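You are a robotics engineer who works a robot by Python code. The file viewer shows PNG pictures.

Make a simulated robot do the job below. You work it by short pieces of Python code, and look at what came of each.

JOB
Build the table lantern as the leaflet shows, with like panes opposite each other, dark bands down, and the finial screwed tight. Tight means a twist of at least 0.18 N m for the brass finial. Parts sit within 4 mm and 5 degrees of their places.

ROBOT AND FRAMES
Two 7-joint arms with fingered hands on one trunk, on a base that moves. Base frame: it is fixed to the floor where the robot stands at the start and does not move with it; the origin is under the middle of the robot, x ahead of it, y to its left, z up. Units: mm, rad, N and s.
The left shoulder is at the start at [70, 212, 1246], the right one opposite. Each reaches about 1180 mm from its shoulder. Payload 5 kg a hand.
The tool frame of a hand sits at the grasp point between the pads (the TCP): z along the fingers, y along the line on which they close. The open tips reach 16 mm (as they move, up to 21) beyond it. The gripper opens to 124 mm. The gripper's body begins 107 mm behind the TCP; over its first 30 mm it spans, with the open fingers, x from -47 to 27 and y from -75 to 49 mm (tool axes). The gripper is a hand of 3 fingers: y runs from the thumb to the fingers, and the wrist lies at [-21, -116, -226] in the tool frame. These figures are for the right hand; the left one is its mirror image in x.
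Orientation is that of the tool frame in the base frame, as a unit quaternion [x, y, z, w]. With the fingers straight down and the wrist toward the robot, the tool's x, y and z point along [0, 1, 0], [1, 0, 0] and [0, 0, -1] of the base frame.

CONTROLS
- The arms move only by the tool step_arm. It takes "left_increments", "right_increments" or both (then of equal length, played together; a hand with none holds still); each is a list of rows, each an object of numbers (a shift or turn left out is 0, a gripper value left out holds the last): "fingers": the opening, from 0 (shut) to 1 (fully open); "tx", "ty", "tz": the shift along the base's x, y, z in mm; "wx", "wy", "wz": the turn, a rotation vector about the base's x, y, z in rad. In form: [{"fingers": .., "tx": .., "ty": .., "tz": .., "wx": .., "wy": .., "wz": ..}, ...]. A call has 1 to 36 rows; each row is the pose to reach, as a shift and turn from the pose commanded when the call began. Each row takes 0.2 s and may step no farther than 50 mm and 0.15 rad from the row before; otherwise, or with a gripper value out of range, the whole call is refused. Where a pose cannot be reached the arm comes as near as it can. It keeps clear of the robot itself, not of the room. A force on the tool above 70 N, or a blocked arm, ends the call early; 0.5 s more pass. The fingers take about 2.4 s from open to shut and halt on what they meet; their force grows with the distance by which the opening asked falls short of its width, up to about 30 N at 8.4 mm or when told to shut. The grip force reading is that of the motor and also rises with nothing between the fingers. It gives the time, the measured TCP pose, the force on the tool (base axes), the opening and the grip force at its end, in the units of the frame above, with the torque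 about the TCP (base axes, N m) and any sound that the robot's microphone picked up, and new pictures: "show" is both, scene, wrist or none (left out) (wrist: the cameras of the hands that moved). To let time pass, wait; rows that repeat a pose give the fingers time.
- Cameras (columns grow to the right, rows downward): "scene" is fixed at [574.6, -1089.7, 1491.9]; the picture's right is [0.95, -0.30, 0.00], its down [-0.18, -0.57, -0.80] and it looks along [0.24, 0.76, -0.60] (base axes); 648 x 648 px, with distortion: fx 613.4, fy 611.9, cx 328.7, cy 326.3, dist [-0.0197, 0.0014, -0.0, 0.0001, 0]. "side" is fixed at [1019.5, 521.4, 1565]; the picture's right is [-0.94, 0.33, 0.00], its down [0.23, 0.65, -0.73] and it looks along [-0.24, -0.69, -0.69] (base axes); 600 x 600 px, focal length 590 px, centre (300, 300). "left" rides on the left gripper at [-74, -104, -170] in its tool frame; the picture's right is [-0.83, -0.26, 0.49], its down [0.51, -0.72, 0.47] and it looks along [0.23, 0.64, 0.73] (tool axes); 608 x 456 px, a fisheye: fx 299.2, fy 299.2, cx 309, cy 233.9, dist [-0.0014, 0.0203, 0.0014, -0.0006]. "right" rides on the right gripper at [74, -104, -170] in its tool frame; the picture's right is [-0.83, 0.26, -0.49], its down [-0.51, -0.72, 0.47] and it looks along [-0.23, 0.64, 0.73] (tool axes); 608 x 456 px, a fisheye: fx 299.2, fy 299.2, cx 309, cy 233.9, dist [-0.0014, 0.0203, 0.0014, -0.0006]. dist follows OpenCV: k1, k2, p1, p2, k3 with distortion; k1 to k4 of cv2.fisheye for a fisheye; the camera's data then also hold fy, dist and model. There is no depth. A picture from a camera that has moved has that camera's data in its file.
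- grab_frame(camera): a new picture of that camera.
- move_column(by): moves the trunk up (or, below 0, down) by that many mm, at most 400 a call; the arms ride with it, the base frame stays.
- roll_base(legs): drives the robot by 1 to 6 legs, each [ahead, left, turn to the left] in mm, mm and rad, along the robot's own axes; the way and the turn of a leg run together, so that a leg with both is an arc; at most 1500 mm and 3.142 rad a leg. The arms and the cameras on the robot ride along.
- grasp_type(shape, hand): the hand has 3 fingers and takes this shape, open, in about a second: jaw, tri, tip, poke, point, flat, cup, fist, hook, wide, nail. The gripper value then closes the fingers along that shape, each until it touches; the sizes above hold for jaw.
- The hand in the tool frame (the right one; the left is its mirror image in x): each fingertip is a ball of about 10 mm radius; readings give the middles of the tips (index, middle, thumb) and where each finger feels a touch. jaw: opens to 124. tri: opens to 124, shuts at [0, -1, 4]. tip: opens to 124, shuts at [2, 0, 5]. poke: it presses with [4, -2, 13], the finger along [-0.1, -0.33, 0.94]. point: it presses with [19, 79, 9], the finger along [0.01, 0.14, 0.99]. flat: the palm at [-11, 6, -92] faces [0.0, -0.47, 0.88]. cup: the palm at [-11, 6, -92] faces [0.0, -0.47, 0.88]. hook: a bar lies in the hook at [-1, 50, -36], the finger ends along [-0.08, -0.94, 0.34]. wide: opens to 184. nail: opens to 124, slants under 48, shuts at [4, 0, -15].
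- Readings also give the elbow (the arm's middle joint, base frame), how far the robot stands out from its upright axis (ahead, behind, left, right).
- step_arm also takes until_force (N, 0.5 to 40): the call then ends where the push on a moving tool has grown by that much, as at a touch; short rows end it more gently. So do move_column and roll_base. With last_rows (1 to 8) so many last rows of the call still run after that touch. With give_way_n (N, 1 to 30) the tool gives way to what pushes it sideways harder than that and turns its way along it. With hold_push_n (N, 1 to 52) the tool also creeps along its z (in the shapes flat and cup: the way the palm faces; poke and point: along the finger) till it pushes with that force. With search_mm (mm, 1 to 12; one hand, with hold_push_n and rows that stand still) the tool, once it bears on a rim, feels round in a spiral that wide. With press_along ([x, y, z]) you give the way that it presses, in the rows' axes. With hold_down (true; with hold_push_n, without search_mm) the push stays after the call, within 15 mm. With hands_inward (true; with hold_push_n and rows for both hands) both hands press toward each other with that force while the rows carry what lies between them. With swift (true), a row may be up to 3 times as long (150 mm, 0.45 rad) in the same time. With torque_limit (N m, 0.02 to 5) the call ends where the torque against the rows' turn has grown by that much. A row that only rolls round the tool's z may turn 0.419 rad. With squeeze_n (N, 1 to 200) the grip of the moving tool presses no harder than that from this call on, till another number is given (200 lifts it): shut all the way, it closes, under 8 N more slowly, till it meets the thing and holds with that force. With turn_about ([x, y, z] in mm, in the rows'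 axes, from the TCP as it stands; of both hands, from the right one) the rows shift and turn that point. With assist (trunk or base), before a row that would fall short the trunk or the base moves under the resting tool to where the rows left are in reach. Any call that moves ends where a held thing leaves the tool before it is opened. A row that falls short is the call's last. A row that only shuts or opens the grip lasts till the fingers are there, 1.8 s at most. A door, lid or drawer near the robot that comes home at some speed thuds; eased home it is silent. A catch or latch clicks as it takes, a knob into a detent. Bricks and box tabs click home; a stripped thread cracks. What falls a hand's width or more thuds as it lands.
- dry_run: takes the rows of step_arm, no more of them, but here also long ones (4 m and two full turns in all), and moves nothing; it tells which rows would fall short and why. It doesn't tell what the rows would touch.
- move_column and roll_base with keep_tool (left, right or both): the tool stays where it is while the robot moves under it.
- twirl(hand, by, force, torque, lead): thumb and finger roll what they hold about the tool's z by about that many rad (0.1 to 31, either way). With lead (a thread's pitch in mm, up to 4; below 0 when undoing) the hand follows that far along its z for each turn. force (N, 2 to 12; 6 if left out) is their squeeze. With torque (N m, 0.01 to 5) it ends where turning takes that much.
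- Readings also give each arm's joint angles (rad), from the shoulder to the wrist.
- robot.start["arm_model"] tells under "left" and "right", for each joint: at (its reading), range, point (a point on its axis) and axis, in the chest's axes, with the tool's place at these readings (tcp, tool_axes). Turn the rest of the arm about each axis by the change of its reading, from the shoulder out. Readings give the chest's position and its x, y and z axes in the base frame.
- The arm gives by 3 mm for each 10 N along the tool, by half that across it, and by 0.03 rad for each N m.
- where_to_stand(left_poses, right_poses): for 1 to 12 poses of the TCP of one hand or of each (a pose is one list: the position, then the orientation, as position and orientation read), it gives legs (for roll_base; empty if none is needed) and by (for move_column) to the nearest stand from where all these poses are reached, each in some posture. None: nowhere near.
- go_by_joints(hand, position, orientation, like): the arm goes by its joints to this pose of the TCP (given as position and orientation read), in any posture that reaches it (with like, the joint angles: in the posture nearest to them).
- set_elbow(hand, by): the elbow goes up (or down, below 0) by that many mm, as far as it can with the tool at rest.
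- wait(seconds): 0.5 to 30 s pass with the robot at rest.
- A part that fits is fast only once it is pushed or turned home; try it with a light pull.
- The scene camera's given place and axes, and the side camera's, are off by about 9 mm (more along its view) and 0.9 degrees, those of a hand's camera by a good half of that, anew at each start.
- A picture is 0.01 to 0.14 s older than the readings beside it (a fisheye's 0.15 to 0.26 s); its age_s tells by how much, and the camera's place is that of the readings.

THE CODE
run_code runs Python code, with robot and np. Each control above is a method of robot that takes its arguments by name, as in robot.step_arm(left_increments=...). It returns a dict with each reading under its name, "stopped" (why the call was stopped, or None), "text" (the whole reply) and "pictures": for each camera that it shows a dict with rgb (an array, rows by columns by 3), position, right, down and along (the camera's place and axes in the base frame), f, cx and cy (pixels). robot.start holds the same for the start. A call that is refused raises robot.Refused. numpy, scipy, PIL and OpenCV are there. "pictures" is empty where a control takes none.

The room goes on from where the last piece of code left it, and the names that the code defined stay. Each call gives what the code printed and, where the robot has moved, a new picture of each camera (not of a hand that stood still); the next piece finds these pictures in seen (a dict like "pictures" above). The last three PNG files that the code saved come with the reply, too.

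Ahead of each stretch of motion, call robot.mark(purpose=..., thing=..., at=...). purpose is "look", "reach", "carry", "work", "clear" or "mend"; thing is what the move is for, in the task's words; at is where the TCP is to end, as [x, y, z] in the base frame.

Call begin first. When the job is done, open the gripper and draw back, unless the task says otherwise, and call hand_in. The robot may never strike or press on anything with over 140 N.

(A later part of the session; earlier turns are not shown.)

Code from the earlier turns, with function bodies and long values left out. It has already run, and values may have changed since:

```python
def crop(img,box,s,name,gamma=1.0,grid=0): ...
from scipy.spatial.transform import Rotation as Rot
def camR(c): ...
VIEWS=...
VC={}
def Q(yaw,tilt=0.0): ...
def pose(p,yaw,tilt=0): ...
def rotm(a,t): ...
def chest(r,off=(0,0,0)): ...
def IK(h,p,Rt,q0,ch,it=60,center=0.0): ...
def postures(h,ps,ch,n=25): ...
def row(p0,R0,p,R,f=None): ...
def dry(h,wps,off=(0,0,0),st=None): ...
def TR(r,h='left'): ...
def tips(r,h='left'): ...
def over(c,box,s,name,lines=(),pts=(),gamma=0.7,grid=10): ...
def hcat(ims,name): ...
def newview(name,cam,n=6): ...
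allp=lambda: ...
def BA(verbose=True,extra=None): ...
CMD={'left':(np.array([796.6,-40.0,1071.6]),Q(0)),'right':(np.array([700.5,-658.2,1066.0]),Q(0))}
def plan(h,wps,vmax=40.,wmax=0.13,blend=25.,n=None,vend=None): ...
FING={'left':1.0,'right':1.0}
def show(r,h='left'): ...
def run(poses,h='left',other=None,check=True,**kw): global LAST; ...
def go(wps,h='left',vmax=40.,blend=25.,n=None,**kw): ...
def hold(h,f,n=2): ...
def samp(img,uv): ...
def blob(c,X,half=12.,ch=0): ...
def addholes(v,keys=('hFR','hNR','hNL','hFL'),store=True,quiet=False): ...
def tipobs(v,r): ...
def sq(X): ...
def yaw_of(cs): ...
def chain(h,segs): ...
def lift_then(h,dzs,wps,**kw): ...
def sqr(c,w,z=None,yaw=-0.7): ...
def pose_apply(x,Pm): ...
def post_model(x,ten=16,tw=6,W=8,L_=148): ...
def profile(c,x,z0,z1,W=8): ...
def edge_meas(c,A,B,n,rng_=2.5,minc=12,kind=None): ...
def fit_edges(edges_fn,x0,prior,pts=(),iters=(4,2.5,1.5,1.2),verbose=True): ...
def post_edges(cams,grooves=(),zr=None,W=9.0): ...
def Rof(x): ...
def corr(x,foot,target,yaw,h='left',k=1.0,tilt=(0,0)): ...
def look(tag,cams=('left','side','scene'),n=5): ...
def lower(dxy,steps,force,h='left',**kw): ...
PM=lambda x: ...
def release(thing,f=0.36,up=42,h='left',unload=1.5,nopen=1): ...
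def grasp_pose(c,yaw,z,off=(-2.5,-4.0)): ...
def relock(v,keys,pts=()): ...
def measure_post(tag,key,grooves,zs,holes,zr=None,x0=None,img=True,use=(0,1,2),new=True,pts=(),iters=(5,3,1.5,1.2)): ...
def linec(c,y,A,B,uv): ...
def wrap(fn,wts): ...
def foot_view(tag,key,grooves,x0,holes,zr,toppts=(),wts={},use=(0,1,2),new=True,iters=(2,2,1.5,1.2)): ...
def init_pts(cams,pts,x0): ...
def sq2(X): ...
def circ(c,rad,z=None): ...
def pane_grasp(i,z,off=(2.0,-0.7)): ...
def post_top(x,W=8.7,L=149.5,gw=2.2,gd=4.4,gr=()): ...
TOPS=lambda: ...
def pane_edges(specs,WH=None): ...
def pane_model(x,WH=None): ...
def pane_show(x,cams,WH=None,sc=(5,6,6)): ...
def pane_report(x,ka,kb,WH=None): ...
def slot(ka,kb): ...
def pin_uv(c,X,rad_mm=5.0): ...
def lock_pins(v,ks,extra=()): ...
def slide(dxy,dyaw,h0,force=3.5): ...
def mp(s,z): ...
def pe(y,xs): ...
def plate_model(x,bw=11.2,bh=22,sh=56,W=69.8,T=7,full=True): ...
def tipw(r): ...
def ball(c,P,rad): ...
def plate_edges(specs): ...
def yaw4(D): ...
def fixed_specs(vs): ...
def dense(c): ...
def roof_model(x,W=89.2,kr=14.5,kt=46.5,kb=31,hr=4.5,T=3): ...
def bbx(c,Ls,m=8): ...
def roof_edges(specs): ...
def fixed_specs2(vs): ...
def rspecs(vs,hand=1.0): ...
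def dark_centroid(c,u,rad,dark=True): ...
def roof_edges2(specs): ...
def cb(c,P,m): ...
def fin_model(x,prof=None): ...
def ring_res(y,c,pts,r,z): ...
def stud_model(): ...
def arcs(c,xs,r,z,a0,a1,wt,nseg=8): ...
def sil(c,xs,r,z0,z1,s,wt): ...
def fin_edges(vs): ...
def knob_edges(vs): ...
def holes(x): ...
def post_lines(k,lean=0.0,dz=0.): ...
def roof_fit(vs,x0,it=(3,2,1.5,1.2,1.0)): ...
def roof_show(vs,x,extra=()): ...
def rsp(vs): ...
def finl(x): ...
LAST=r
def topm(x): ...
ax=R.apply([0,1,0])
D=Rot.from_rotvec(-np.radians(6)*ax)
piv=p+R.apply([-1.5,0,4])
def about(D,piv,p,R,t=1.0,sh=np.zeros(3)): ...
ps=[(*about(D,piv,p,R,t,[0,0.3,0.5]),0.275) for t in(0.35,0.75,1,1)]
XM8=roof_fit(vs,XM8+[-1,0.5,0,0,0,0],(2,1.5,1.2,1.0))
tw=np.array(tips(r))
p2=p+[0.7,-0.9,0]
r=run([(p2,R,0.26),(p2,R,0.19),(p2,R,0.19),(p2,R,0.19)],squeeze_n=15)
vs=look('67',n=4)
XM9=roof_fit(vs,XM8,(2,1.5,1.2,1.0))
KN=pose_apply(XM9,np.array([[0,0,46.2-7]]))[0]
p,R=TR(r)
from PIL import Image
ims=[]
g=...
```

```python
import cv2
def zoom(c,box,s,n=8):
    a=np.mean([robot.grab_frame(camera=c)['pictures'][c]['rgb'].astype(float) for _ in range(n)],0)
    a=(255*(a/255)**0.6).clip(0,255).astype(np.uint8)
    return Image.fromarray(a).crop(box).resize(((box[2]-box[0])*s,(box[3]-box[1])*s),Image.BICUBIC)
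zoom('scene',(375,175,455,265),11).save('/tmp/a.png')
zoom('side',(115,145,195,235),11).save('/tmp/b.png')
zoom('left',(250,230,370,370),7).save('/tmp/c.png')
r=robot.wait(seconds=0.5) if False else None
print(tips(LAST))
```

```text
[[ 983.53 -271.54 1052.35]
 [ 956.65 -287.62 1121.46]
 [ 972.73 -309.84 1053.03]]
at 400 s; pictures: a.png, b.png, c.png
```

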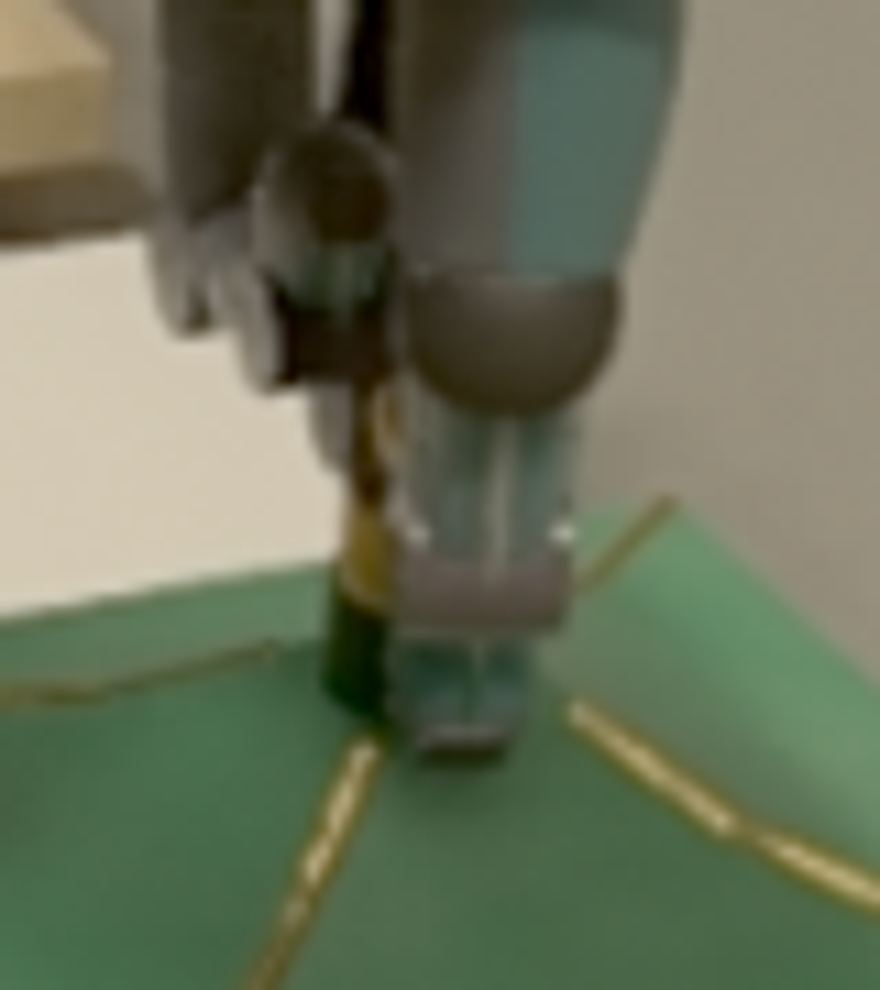

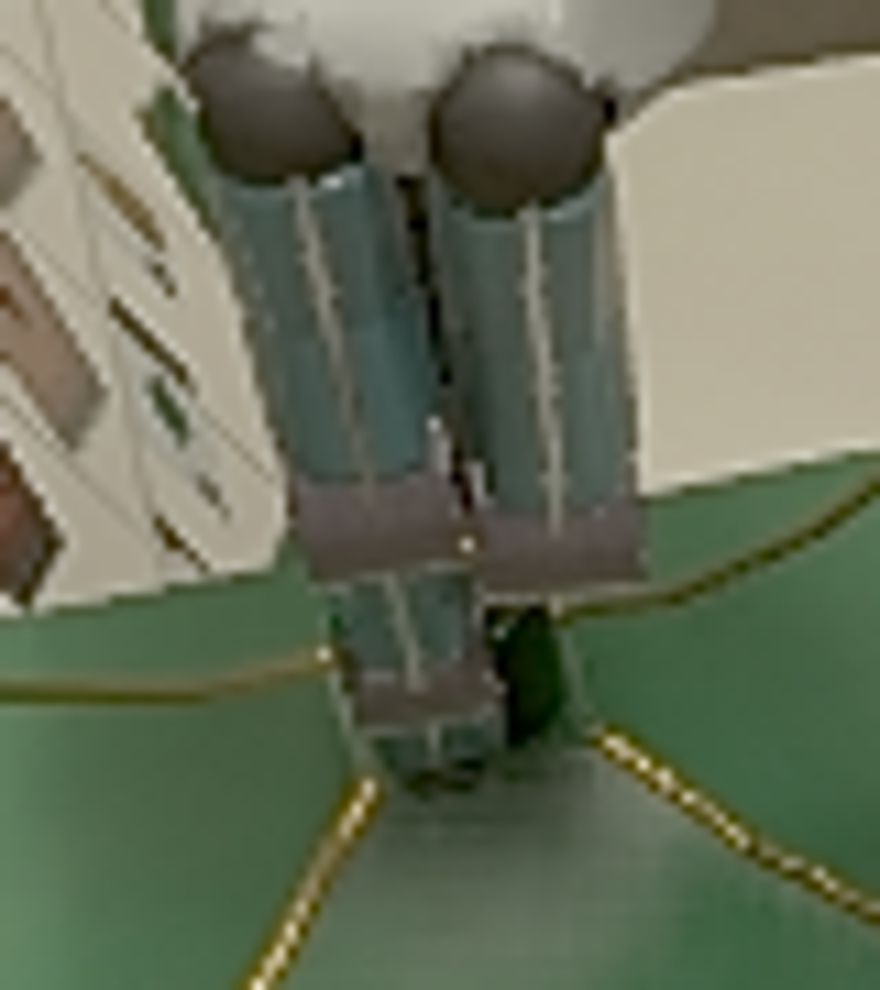

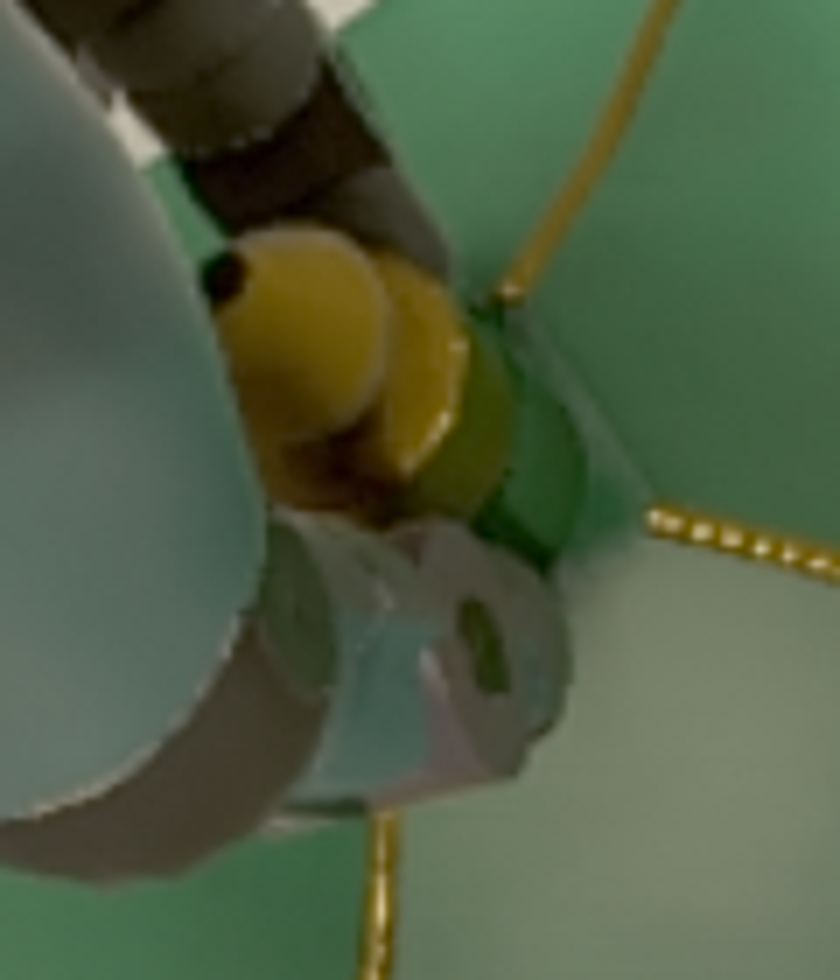

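```python
vs=look('68',n=8)
T=tips(LAST)
P=np.array([979,-290,1050.])
ims=[]
for c,m,s in ((vs[2],42,9),(vs[1],42,9)):
    ims.append(over(c,cb(c,P,m),s,None,topm(XM9)+[ball(c,t,10) for t in T],[],0.55))
hcat(ims,'a.png')
over(vs[0],(230,180,500,456),4,'b.png',topm(XM9)+[ball(vs[0],t,10) for t in T],[],0.55)
x=roof_fit(vs,XM9); print(x)
```

```text
fit [ 979.55 -290.44  997.66] tilt/yaw deg [0.07 0.1  1.15] shape [] | sd [0.09 0.14 0.08] [0.06 0.07 0.09]
  edge res [(0, 23, 0.08, 0.28), (1, 19, -0.0, 0.14), (2, 24, -0.04, 0.12), (3, 24, -0.05, 0.06), (4, 22, 0.02, 0.26), (5, 22, -0.07, 0.39), (6, 15, 0.1, 0.44), (7, 24, 0.02, 0.12), (8, 23, -0.01, 0.15)]
FL hole - post top [ 3.1 11.8  0.8]
FR hole - post top [ 6.7 11.6  0.6]
NL hole - post top [2.8 7.8 1. ]
NR hole - post top [6.2 7.1 1. ]
[ 979.55 -290.44  997.66    0.      0.      0.02]
at 400 s; pictures: a.png, b.png
```

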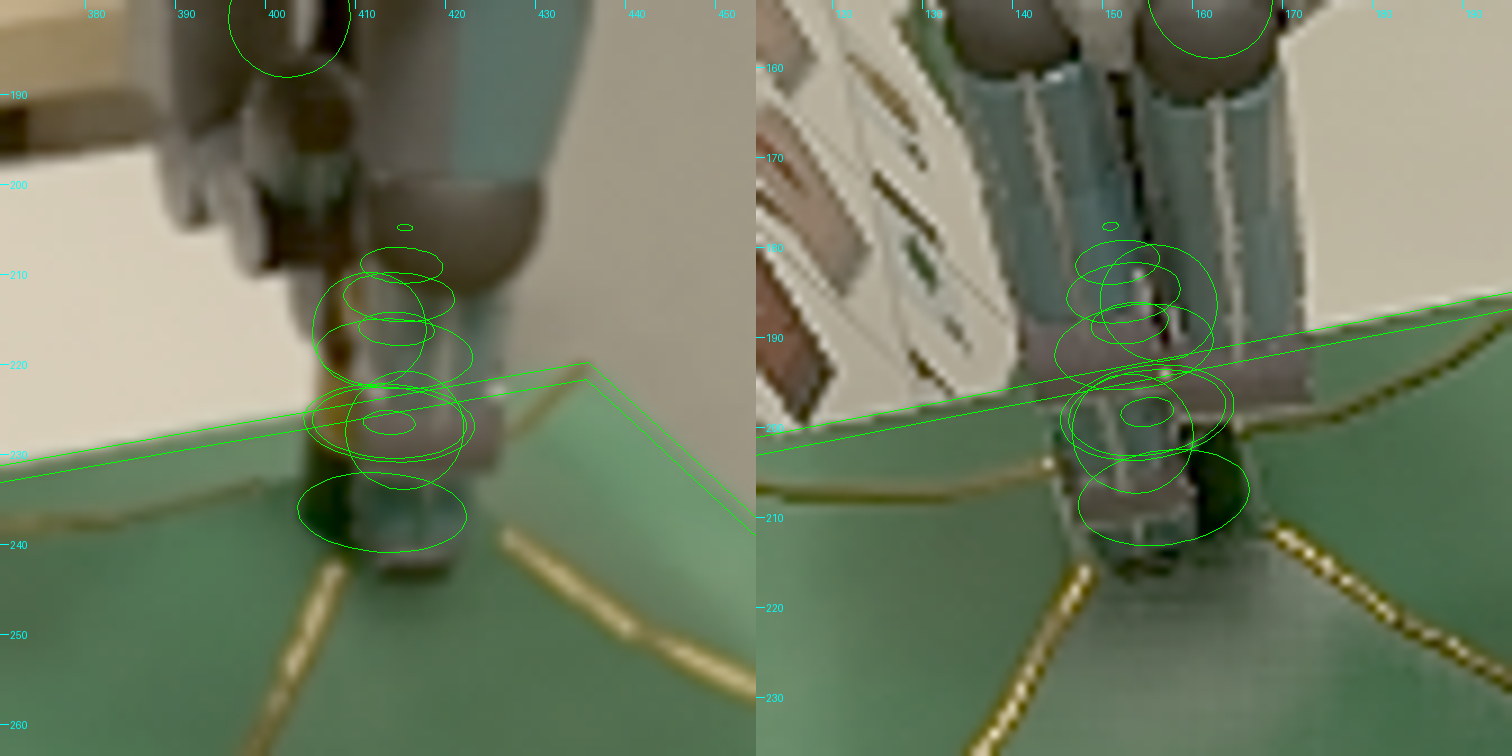

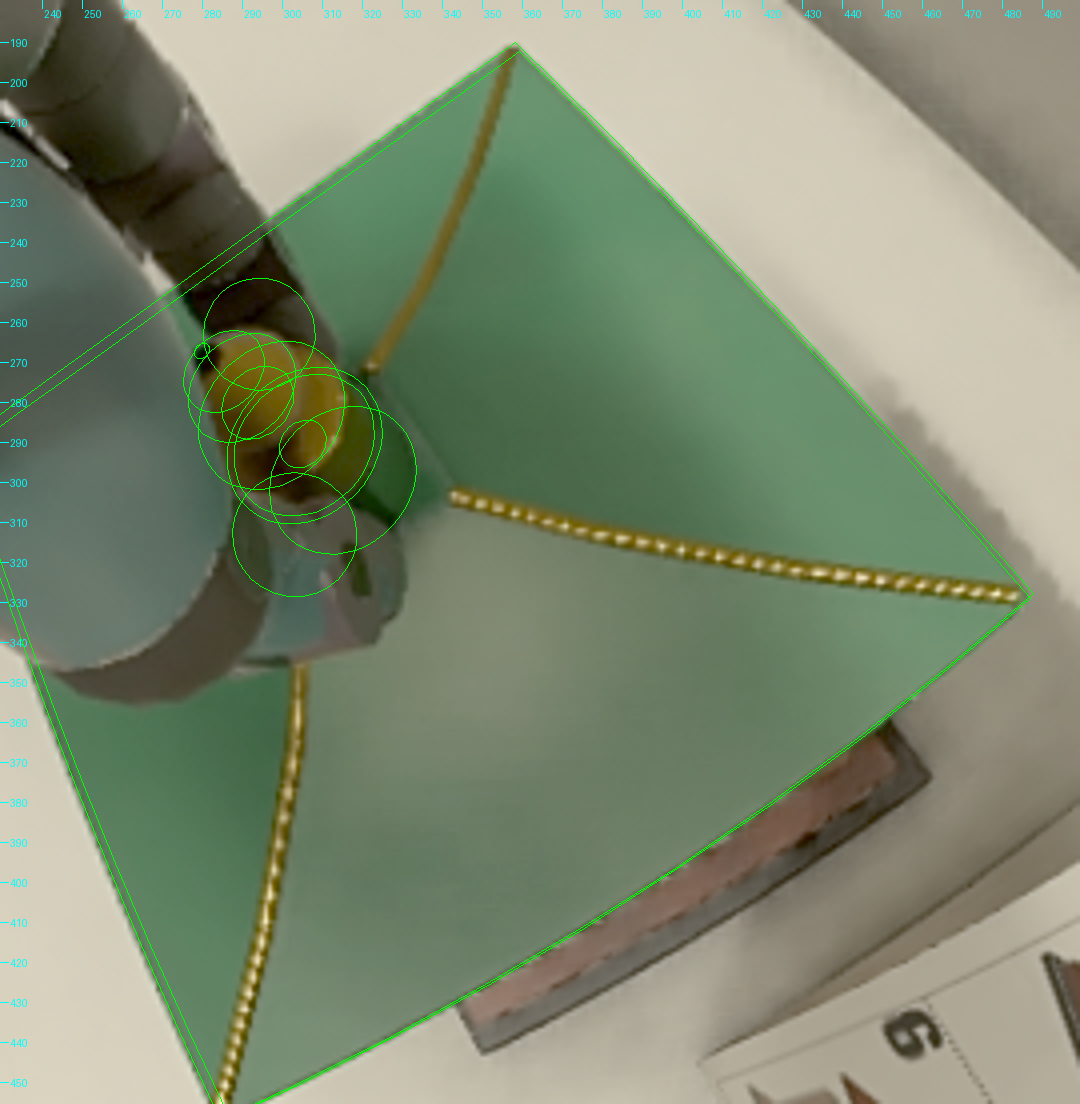

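```python
p,R=CMD['left']
robot.mark(purpose='mend',thing='top plate with roof and finial',at=[float(p[0]),float(p[1]),1052.0])
r=run([(p+[0,0,d],R,FING['left']) for d in (3,7,10,10,10,10)])
print(r['text'])
```

```text
t 401.6 stopped: None | pos [ 976.8 -289.1 1054.6] cmd [ 977.6  -290.92 1052.32] rot err [-0.05 -0.09 -0.22] 
   F [-1.5, 0.7, 11.9] T [0.07, 0.01, 0.03] open 24.2 grip 5.2 tips [[-2.1, 19.7, 5.4], [11.9, -3.3, -63.2], [-0.2, -22.2, 2.7]] q [2.175, -0.093, -1.763, 1.026, 1.321, -1.925, 2.459] elbow [679.0, -21.7, 1311.7]
   >> left_mean force: [-1.04, -0.06, 8.21]
   >> left joints allow a turn about the tool's z of: [4.189, -0.873]
t: 401.6
left_position: [976.8, -289.1, 1054.6]
left_orientation: [0.089, 0.995, -0.005, 0.053]
left_ft_force: [-1.5, 0.7, 11.9]
left_mean force: [-1.04, -0.06, 8.21]
left_ft_torque: [0.07, 0.01, 0.03]
left_opening: 24.2
left_grasp_force: 5.2
left_shape: tip
left_fingertips: [[-2.1, 19.7, 5.4], [11.9, -3.3, -63.2], [-0.2, -22.2, 2.7]]
left_joint angles: [2.175, -0.093, -1.763, 1.026, 1.321, -1.925, 2.459]
left_elbow: [679.0, -21.7, 1311.7]
right_position: [563.2, -789.2, 1067.8]
right_orientation: [0.707, 0.707, 0.001, 0.002]
right_ft_force: [0.2, -0.7, 0.6]
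right_mean force: [-0.08, 0.13, -0.21]
right_ft_torque: [0.04, -0.01, 0.03]
right_opening: 123.8
right_grasp_force: 0.0
right_shape: jaw
right_fingertips: [[8.7, 71.3, 4.4], [-16.2, 72.2, 4.6], [-0.3, -72.0, 3.0]]
right_joint angles: [0.539, 2.539, -0.974, 2.136, 0.691, 0.279, 1.389]
right_elbow: [198.9, -661.9, 1626.3]
left joints allow a turn about the tool's z of: [4.189, -0.873]
trunk travel left (down, up): [-442.0, 121.0]
robot x, y, heading: [136.6, -155.2, 0.002]
stands out: [882.0, 260.0, 283.0, 720.0]
chest position: [190.8, -154.1, 1258.5]
chest axes: [[0.8969, -0.0009, -0.4422], [0.001, 1.0, -0.0001], [0.4422, -0.0003, 0.8969]]
at 402 s; pictures: scene, left, side
```

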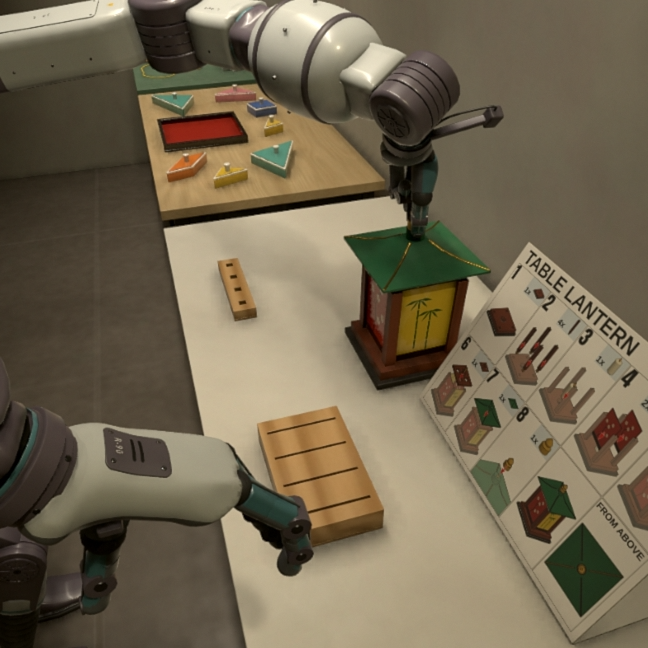

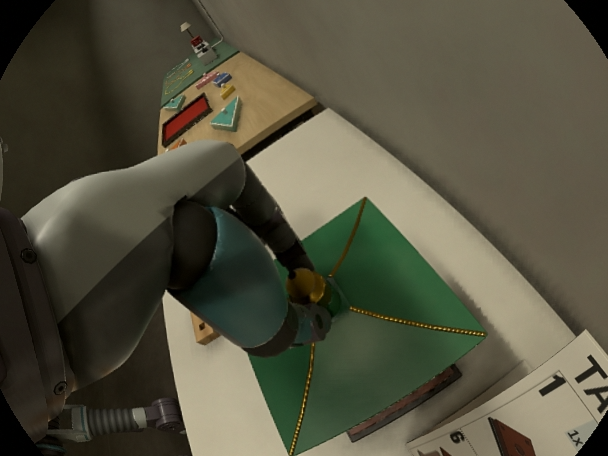

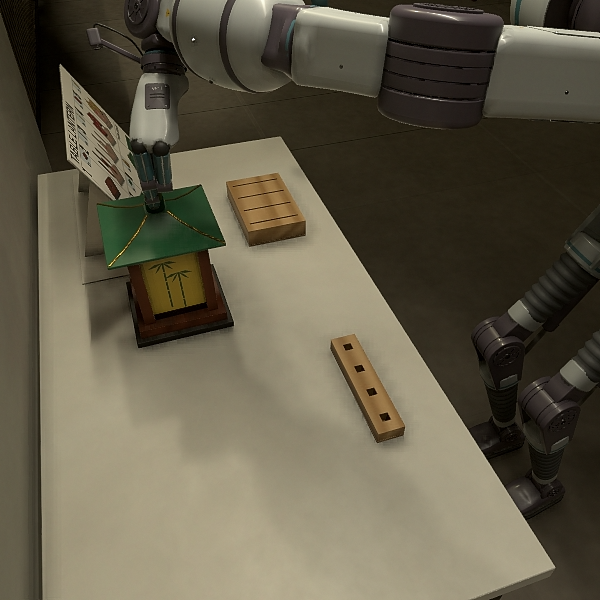

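```python
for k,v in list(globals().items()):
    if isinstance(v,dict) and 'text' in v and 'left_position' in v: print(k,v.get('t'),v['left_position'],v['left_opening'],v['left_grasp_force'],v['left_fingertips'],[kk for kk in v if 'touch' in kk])
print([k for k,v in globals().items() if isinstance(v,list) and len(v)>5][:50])
print(sorted(VC.keys())[-60:])
print(r.keys())
vs=look('69',n=8)
T=tips(LAST)
ims=[]
for c,m,s in ((vs[2],36,10),(vs[1],36,10)):
    ims.append(over(c,cb(c,P+[0,0,12],m),s,None,[],[],0.5))
hcat(ims,'a.png')
over(vs[0],(240,220,360,360),8,'b.png',[],[],0.5)
```

```text
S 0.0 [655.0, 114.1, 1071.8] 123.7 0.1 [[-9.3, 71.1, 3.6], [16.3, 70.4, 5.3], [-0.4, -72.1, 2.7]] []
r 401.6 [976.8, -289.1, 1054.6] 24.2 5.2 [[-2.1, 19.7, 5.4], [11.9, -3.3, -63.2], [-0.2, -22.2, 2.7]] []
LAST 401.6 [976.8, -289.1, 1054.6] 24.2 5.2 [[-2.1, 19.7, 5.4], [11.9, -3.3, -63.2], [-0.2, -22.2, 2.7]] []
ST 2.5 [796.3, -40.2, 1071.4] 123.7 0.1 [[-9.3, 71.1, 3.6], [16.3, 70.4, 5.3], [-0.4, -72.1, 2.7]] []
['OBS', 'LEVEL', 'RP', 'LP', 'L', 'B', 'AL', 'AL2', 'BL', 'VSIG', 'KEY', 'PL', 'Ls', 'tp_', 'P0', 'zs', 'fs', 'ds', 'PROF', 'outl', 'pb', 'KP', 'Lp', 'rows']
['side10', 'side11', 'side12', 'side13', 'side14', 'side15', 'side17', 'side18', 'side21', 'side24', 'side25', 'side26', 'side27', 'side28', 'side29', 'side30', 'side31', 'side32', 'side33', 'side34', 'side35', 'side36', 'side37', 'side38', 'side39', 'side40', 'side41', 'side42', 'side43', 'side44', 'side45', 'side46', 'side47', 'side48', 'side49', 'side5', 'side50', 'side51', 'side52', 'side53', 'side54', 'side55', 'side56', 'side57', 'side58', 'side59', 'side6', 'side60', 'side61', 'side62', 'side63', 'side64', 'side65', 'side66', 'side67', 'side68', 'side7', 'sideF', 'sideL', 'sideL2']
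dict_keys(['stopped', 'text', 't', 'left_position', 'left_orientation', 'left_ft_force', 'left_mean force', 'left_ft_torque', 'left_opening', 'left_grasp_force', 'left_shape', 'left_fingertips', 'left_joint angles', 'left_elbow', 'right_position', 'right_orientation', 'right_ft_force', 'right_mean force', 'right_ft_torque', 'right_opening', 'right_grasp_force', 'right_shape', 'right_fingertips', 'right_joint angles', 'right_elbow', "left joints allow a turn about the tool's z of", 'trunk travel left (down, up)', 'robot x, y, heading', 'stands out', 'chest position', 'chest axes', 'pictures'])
at 405 s; pictures: a.png, b.png
```

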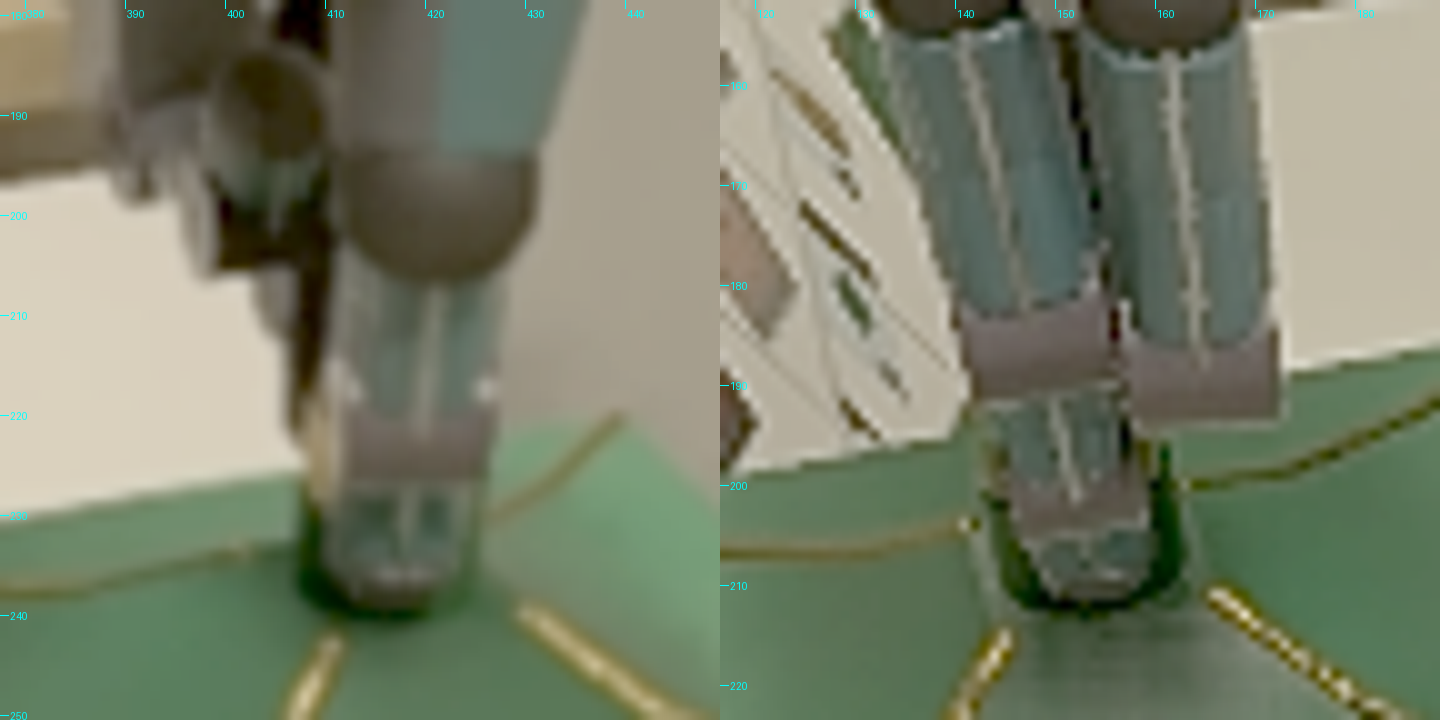

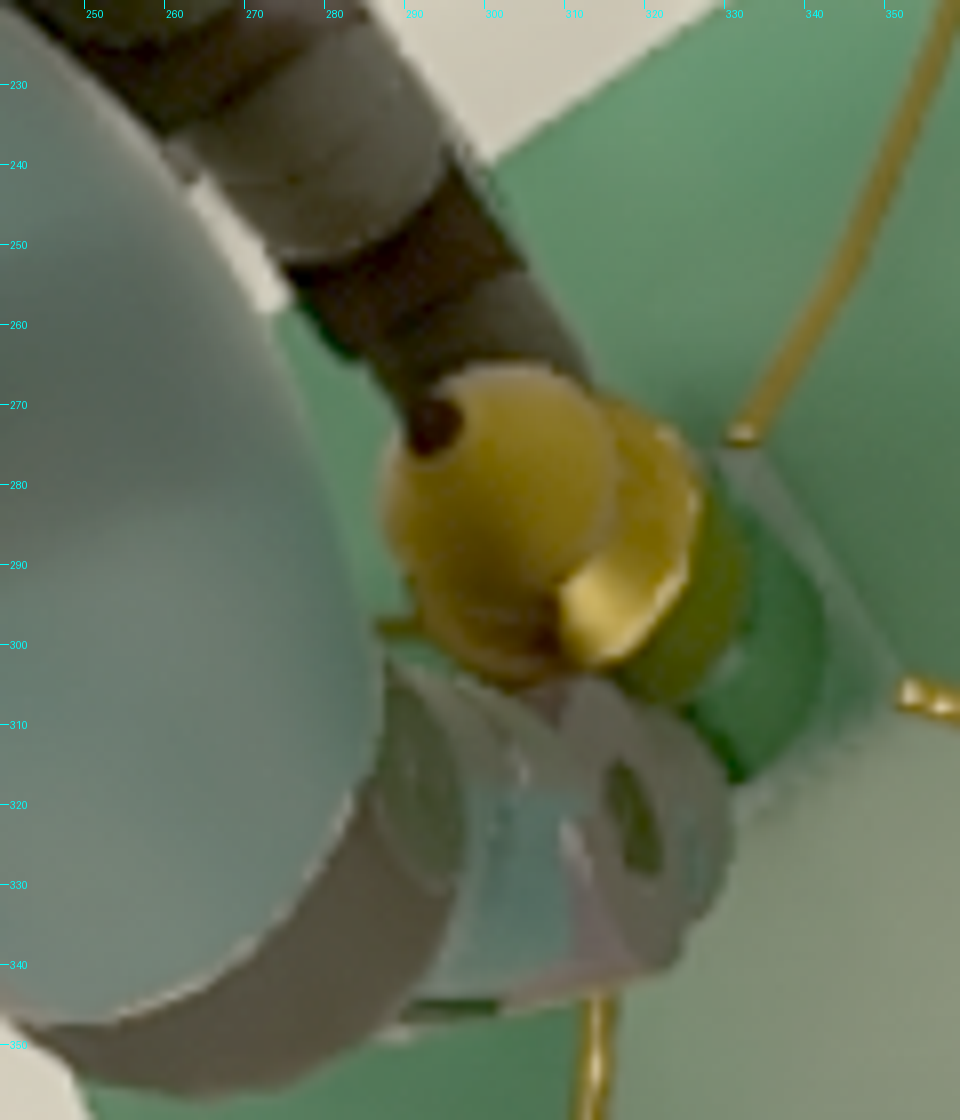

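```python
x=roof_fit(vs,XM9+[3,0,0,0,0,0],it=(6,4,3,2,1.5,1.2,1.0)); print(x); XM10=x
g=robot.grab_frame(camera='left')['pictures']['left']
print({k:v for k,v in g.items() if k!='rgb'})
print({k:v for k,v in VIEWS['left68'][1].items() if k!='rgb'})
roof_show(vs,x)
```

```text
fit [ 983.85 -292.69  997.94] tilt/yaw deg [0.17 0.15 0.22] shape [] | sd [0.09 0.14 0.08] [0.06 0.07 0.09]
  edge res [(0, 24, -0.0, 0.44), (1, 23, 0.03, 0.19), (2, 24, 0.01, 0.11), (3, 24, 0.01, 0.05), (4, 15, -0.02, 0.47), (5, 22, -0.06, 0.32), (6, 14, 0.04, 0.19), (7, 24, -0.03, 0.08), (8, 24, 0.03, 0.17)]
FL hole - post top [8.3 8.7 1.1]
FR hole - post top [10.1  8.5  0.8]
NL hole - post top [8.  6.5 1.4]
NR hole - post top [9.6 5.8 1.2]
[ 983.85 -292.69  997.94    0.      0.      0.  ]
{'position': array([1013.7, -401.9, 1229.6]), 'right': array([ 0.82, -0.41, -0.4 ]), 'down': array([-0.57, -0.63, -0.52]), 'along': array([-0.04,  0.66, -0.75]), 'f': 299.2, 'cx': 309.0, 'cy': 233.9, 'fy': 299.2, 'dist': array([-0.  ,  0.02,  0.  , -0.  ]), 'model': 'fisheye', 'age_s': 0.178}
{'position': array([1013.8, -402.1, 1222.1]), 'right': array([ 0.82, -0.41, -0.4 ]), 'down': array([-0.58, -0.63, -0.52]), 'along': array([-0.04,  0.66, -0.75]), 'f': 299.2, 'cx': 309.0, 'cy': 233.9, 'fy': 299.2, 'dist': array([-0.  ,  0.02,  0.  , -0.  ]), 'model': 'fisheye', 'age_s': 0.157, 'f32': array([[[0.88, 0.62, 0.25],
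        [0.38, 0.38, 0.25],
        [0.38, 0.25, 0.5 ],
        ...,
        [0.38, 0.75, 0.5 ],
        [0.12, 0.5 , 0.38],
        [0.62, 0.5 , 0.25]],

       [[0.12, 0.12, 0.  ],
        [0.12, 0.12, 0.25],
        [0.  , 0.25, 0.38],
        ...,
        [0.38, 0.25, 0.25],
        [0.38, 0.38, 0.25],
        [0.88, 0.25, 0.62]],

       [[0.  , 0.25, 0.12],
        [0.38, 0.25, 0.62],
        [0.25, 0.12, 0.12],
        ...,
        [0.25, 0.25, 0.12],
        [0.62, 0.12, 0.38],
        [0.38, 0.  , 0.25]],

       ...,

       [[0.38, 0.25, 0.38],
        [0.12, 0.12, 0.12],
        [0.12, 0.  , 0.  ],
        ...,
        [0.38, 0.38, 0.38],
        [0.38, 0.12, 0.38],
        [0.12, 0.25, 0.  ]],

       [[0.25, 0.25, 0.38],
        [0.25, 0.12, 0.38],
        [0.12, 0.12, 0.12],
        ...,
        [0.5 , 0.38, 0.38],
        [0.25, 0.25, 0.  ],
        [0.25, 0.25, 0.12]],

       [[0.  , 0.  , 0.12],
        [0.  , 0.12, 0.12],
        [0.12, 0.12, 0.12],
        ...,
        [0.25, 0.25, 0.12],
        [0.62, 0.5 , 0.5 ],
        [0.12, 0.12, 0.  ]]], shape=(456, 608, 3))}
at 405 s; pictures: b.png
```

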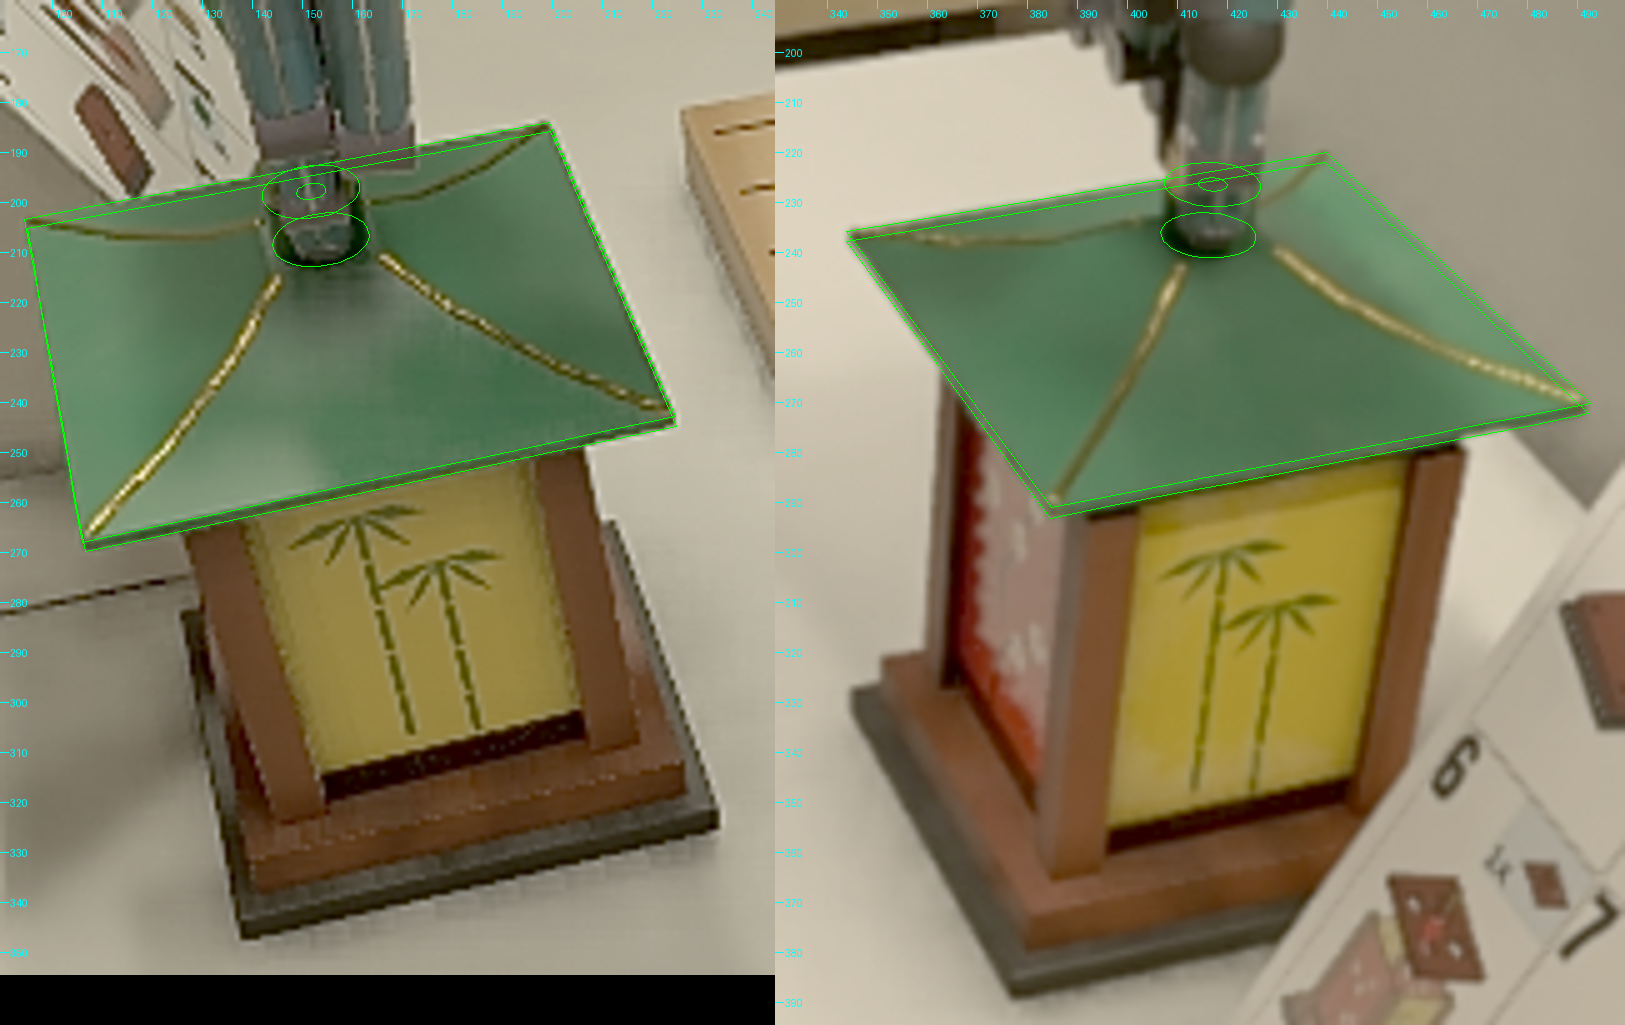

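```python
p,R=CMD['left']
cF=np.array([983.9,-292.7,0])
Rn=Q(-90)
pn=np.array([cF[0],cF[1],1066.])-Rn.apply([-1.6,0,0])
a=[(p+[0,0,6],R,0.26),(p+[0,0,10],R,0.34),(p+[1,0,13],R,0.42),(p+[2,0,15],R,0.44)]
sv=CMD['left'],FING['left']
CMD['left']=(a[-1][0],a[-1][1]); FING['left']=0.44
b=plan('left',[(np.array([cF[0],cF[1],1070.]),Q(-5),0.44),(pn,Rn,0.40)],vmax=40,wmax=0.135)
CMD['left'],FING['left']=sv
print(len(b),pn)
rows_=[row(p,R,q,S_,f) for q,S_,f in a+b]
print(robot.dry_run(left_increments=rows_)['text'])
```

```text
25 [ 985.5 -292.7 1066. ]
every row is in reach
left fingertips at the last pose, as now bent (base frame): [[984.0, -314.0, 1060.0], [998.0, -288.0, 1123.0], [986.0, -268.0, 1061.0]]
at 405 s; pictures: scene, left, side
```

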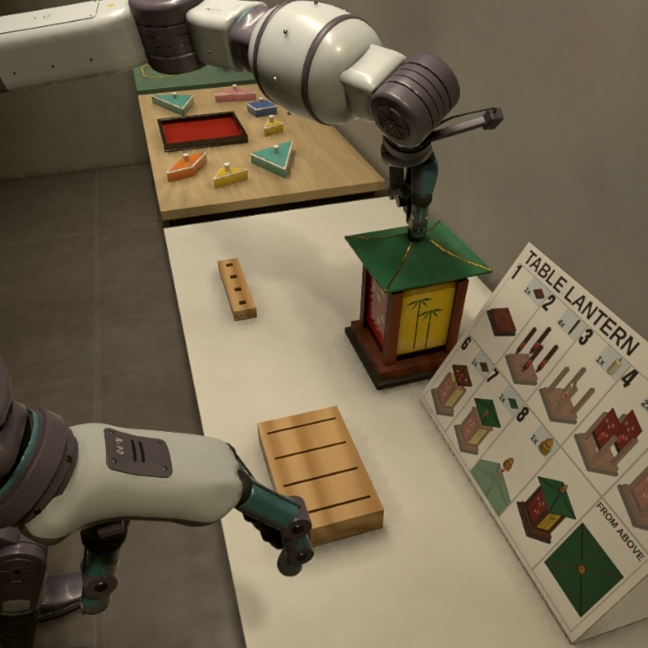

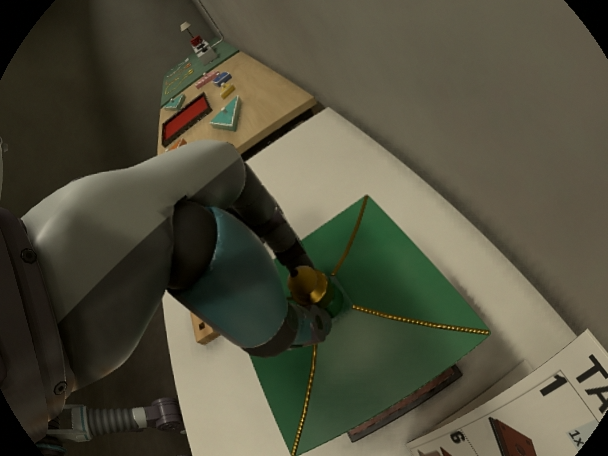

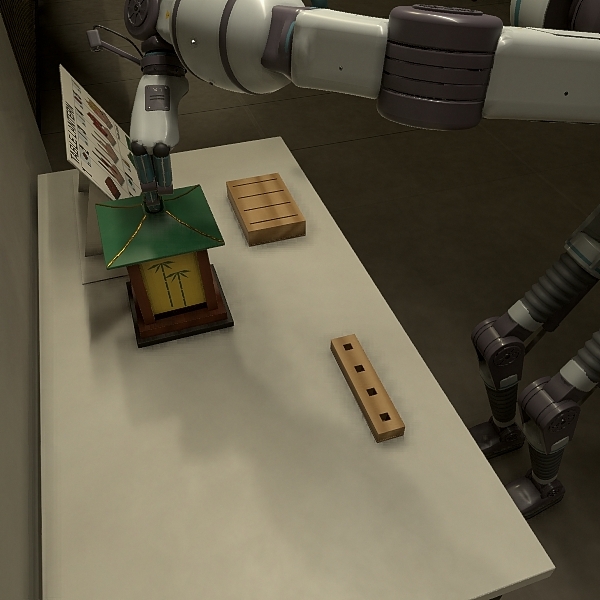

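```python
robot.mark(purpose='mend',thing='top plate with roof and finial',at=list(map(float,pn)))
r=run(a+b,check=False)
vs=look('70',n=8)
x=roof_fit(vs,XM10,it=(6,4,3,2,1.5,1.2,1.0)); XM11=x
roof_show(vs,x)
over(vs[0],(150,130,480,456),3.5,'a.png',topm(x)+[ball(vs[0],t,10) for t in tips(r)],[],0.55)
```

```text
t 411.2 stopped: None | pos [ 984.3 -292.4 1065.3] cmd [ 985.5 -292.7 1066. ] rot err [-0.34 -0.11 -0.11] 
   F [0.4, -0.8, 0.8] T [-0.02, -0.01, -0.01] open 50.2 grip 0.1 tips [[-0.1, 34.2, 4.6], [12.6, -3.5, -56.1], [0.2, -35.7, 3.7]] q [1.981, 0.213, -1.386, 1.058, 1.894, -1.222, -0.791] elbow [685.6, 124.7, 1237.6]
   >> left joints allow a turn about the tool's z of: [0.698, -3.316]
fit [ 979.63 -290.83  997.88] tilt/yaw deg [-0.06  0.11  1.41] shape [] | sd [0.1  0.13 0.08] [0.06 0.07 0.09]
  edge res [(0, 23, -0.3, 0.28), (1, 24, -0.06, 0.35), (2, 24, -0.05, 0.09), (3, 24, 0.04, 0.07), (4, 21, 0.01, 0.13), (5, 21, 0.16, 0.21), (6, 18, 0.1, 0.27), (7, 24, 0.03, 0.11), (8, 23, 0.03, 0.14)]
FL hole - post top [ 2.9 11.6  0.9]
FR hole - post top [ 7.  11.5  1. ]
NL hole - post top [2.7 7.1 1.1]
NR hole - post top [6.5 6.4 1.4]
at 411 s; pictures: scene, left, side, b.png, a.png
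```

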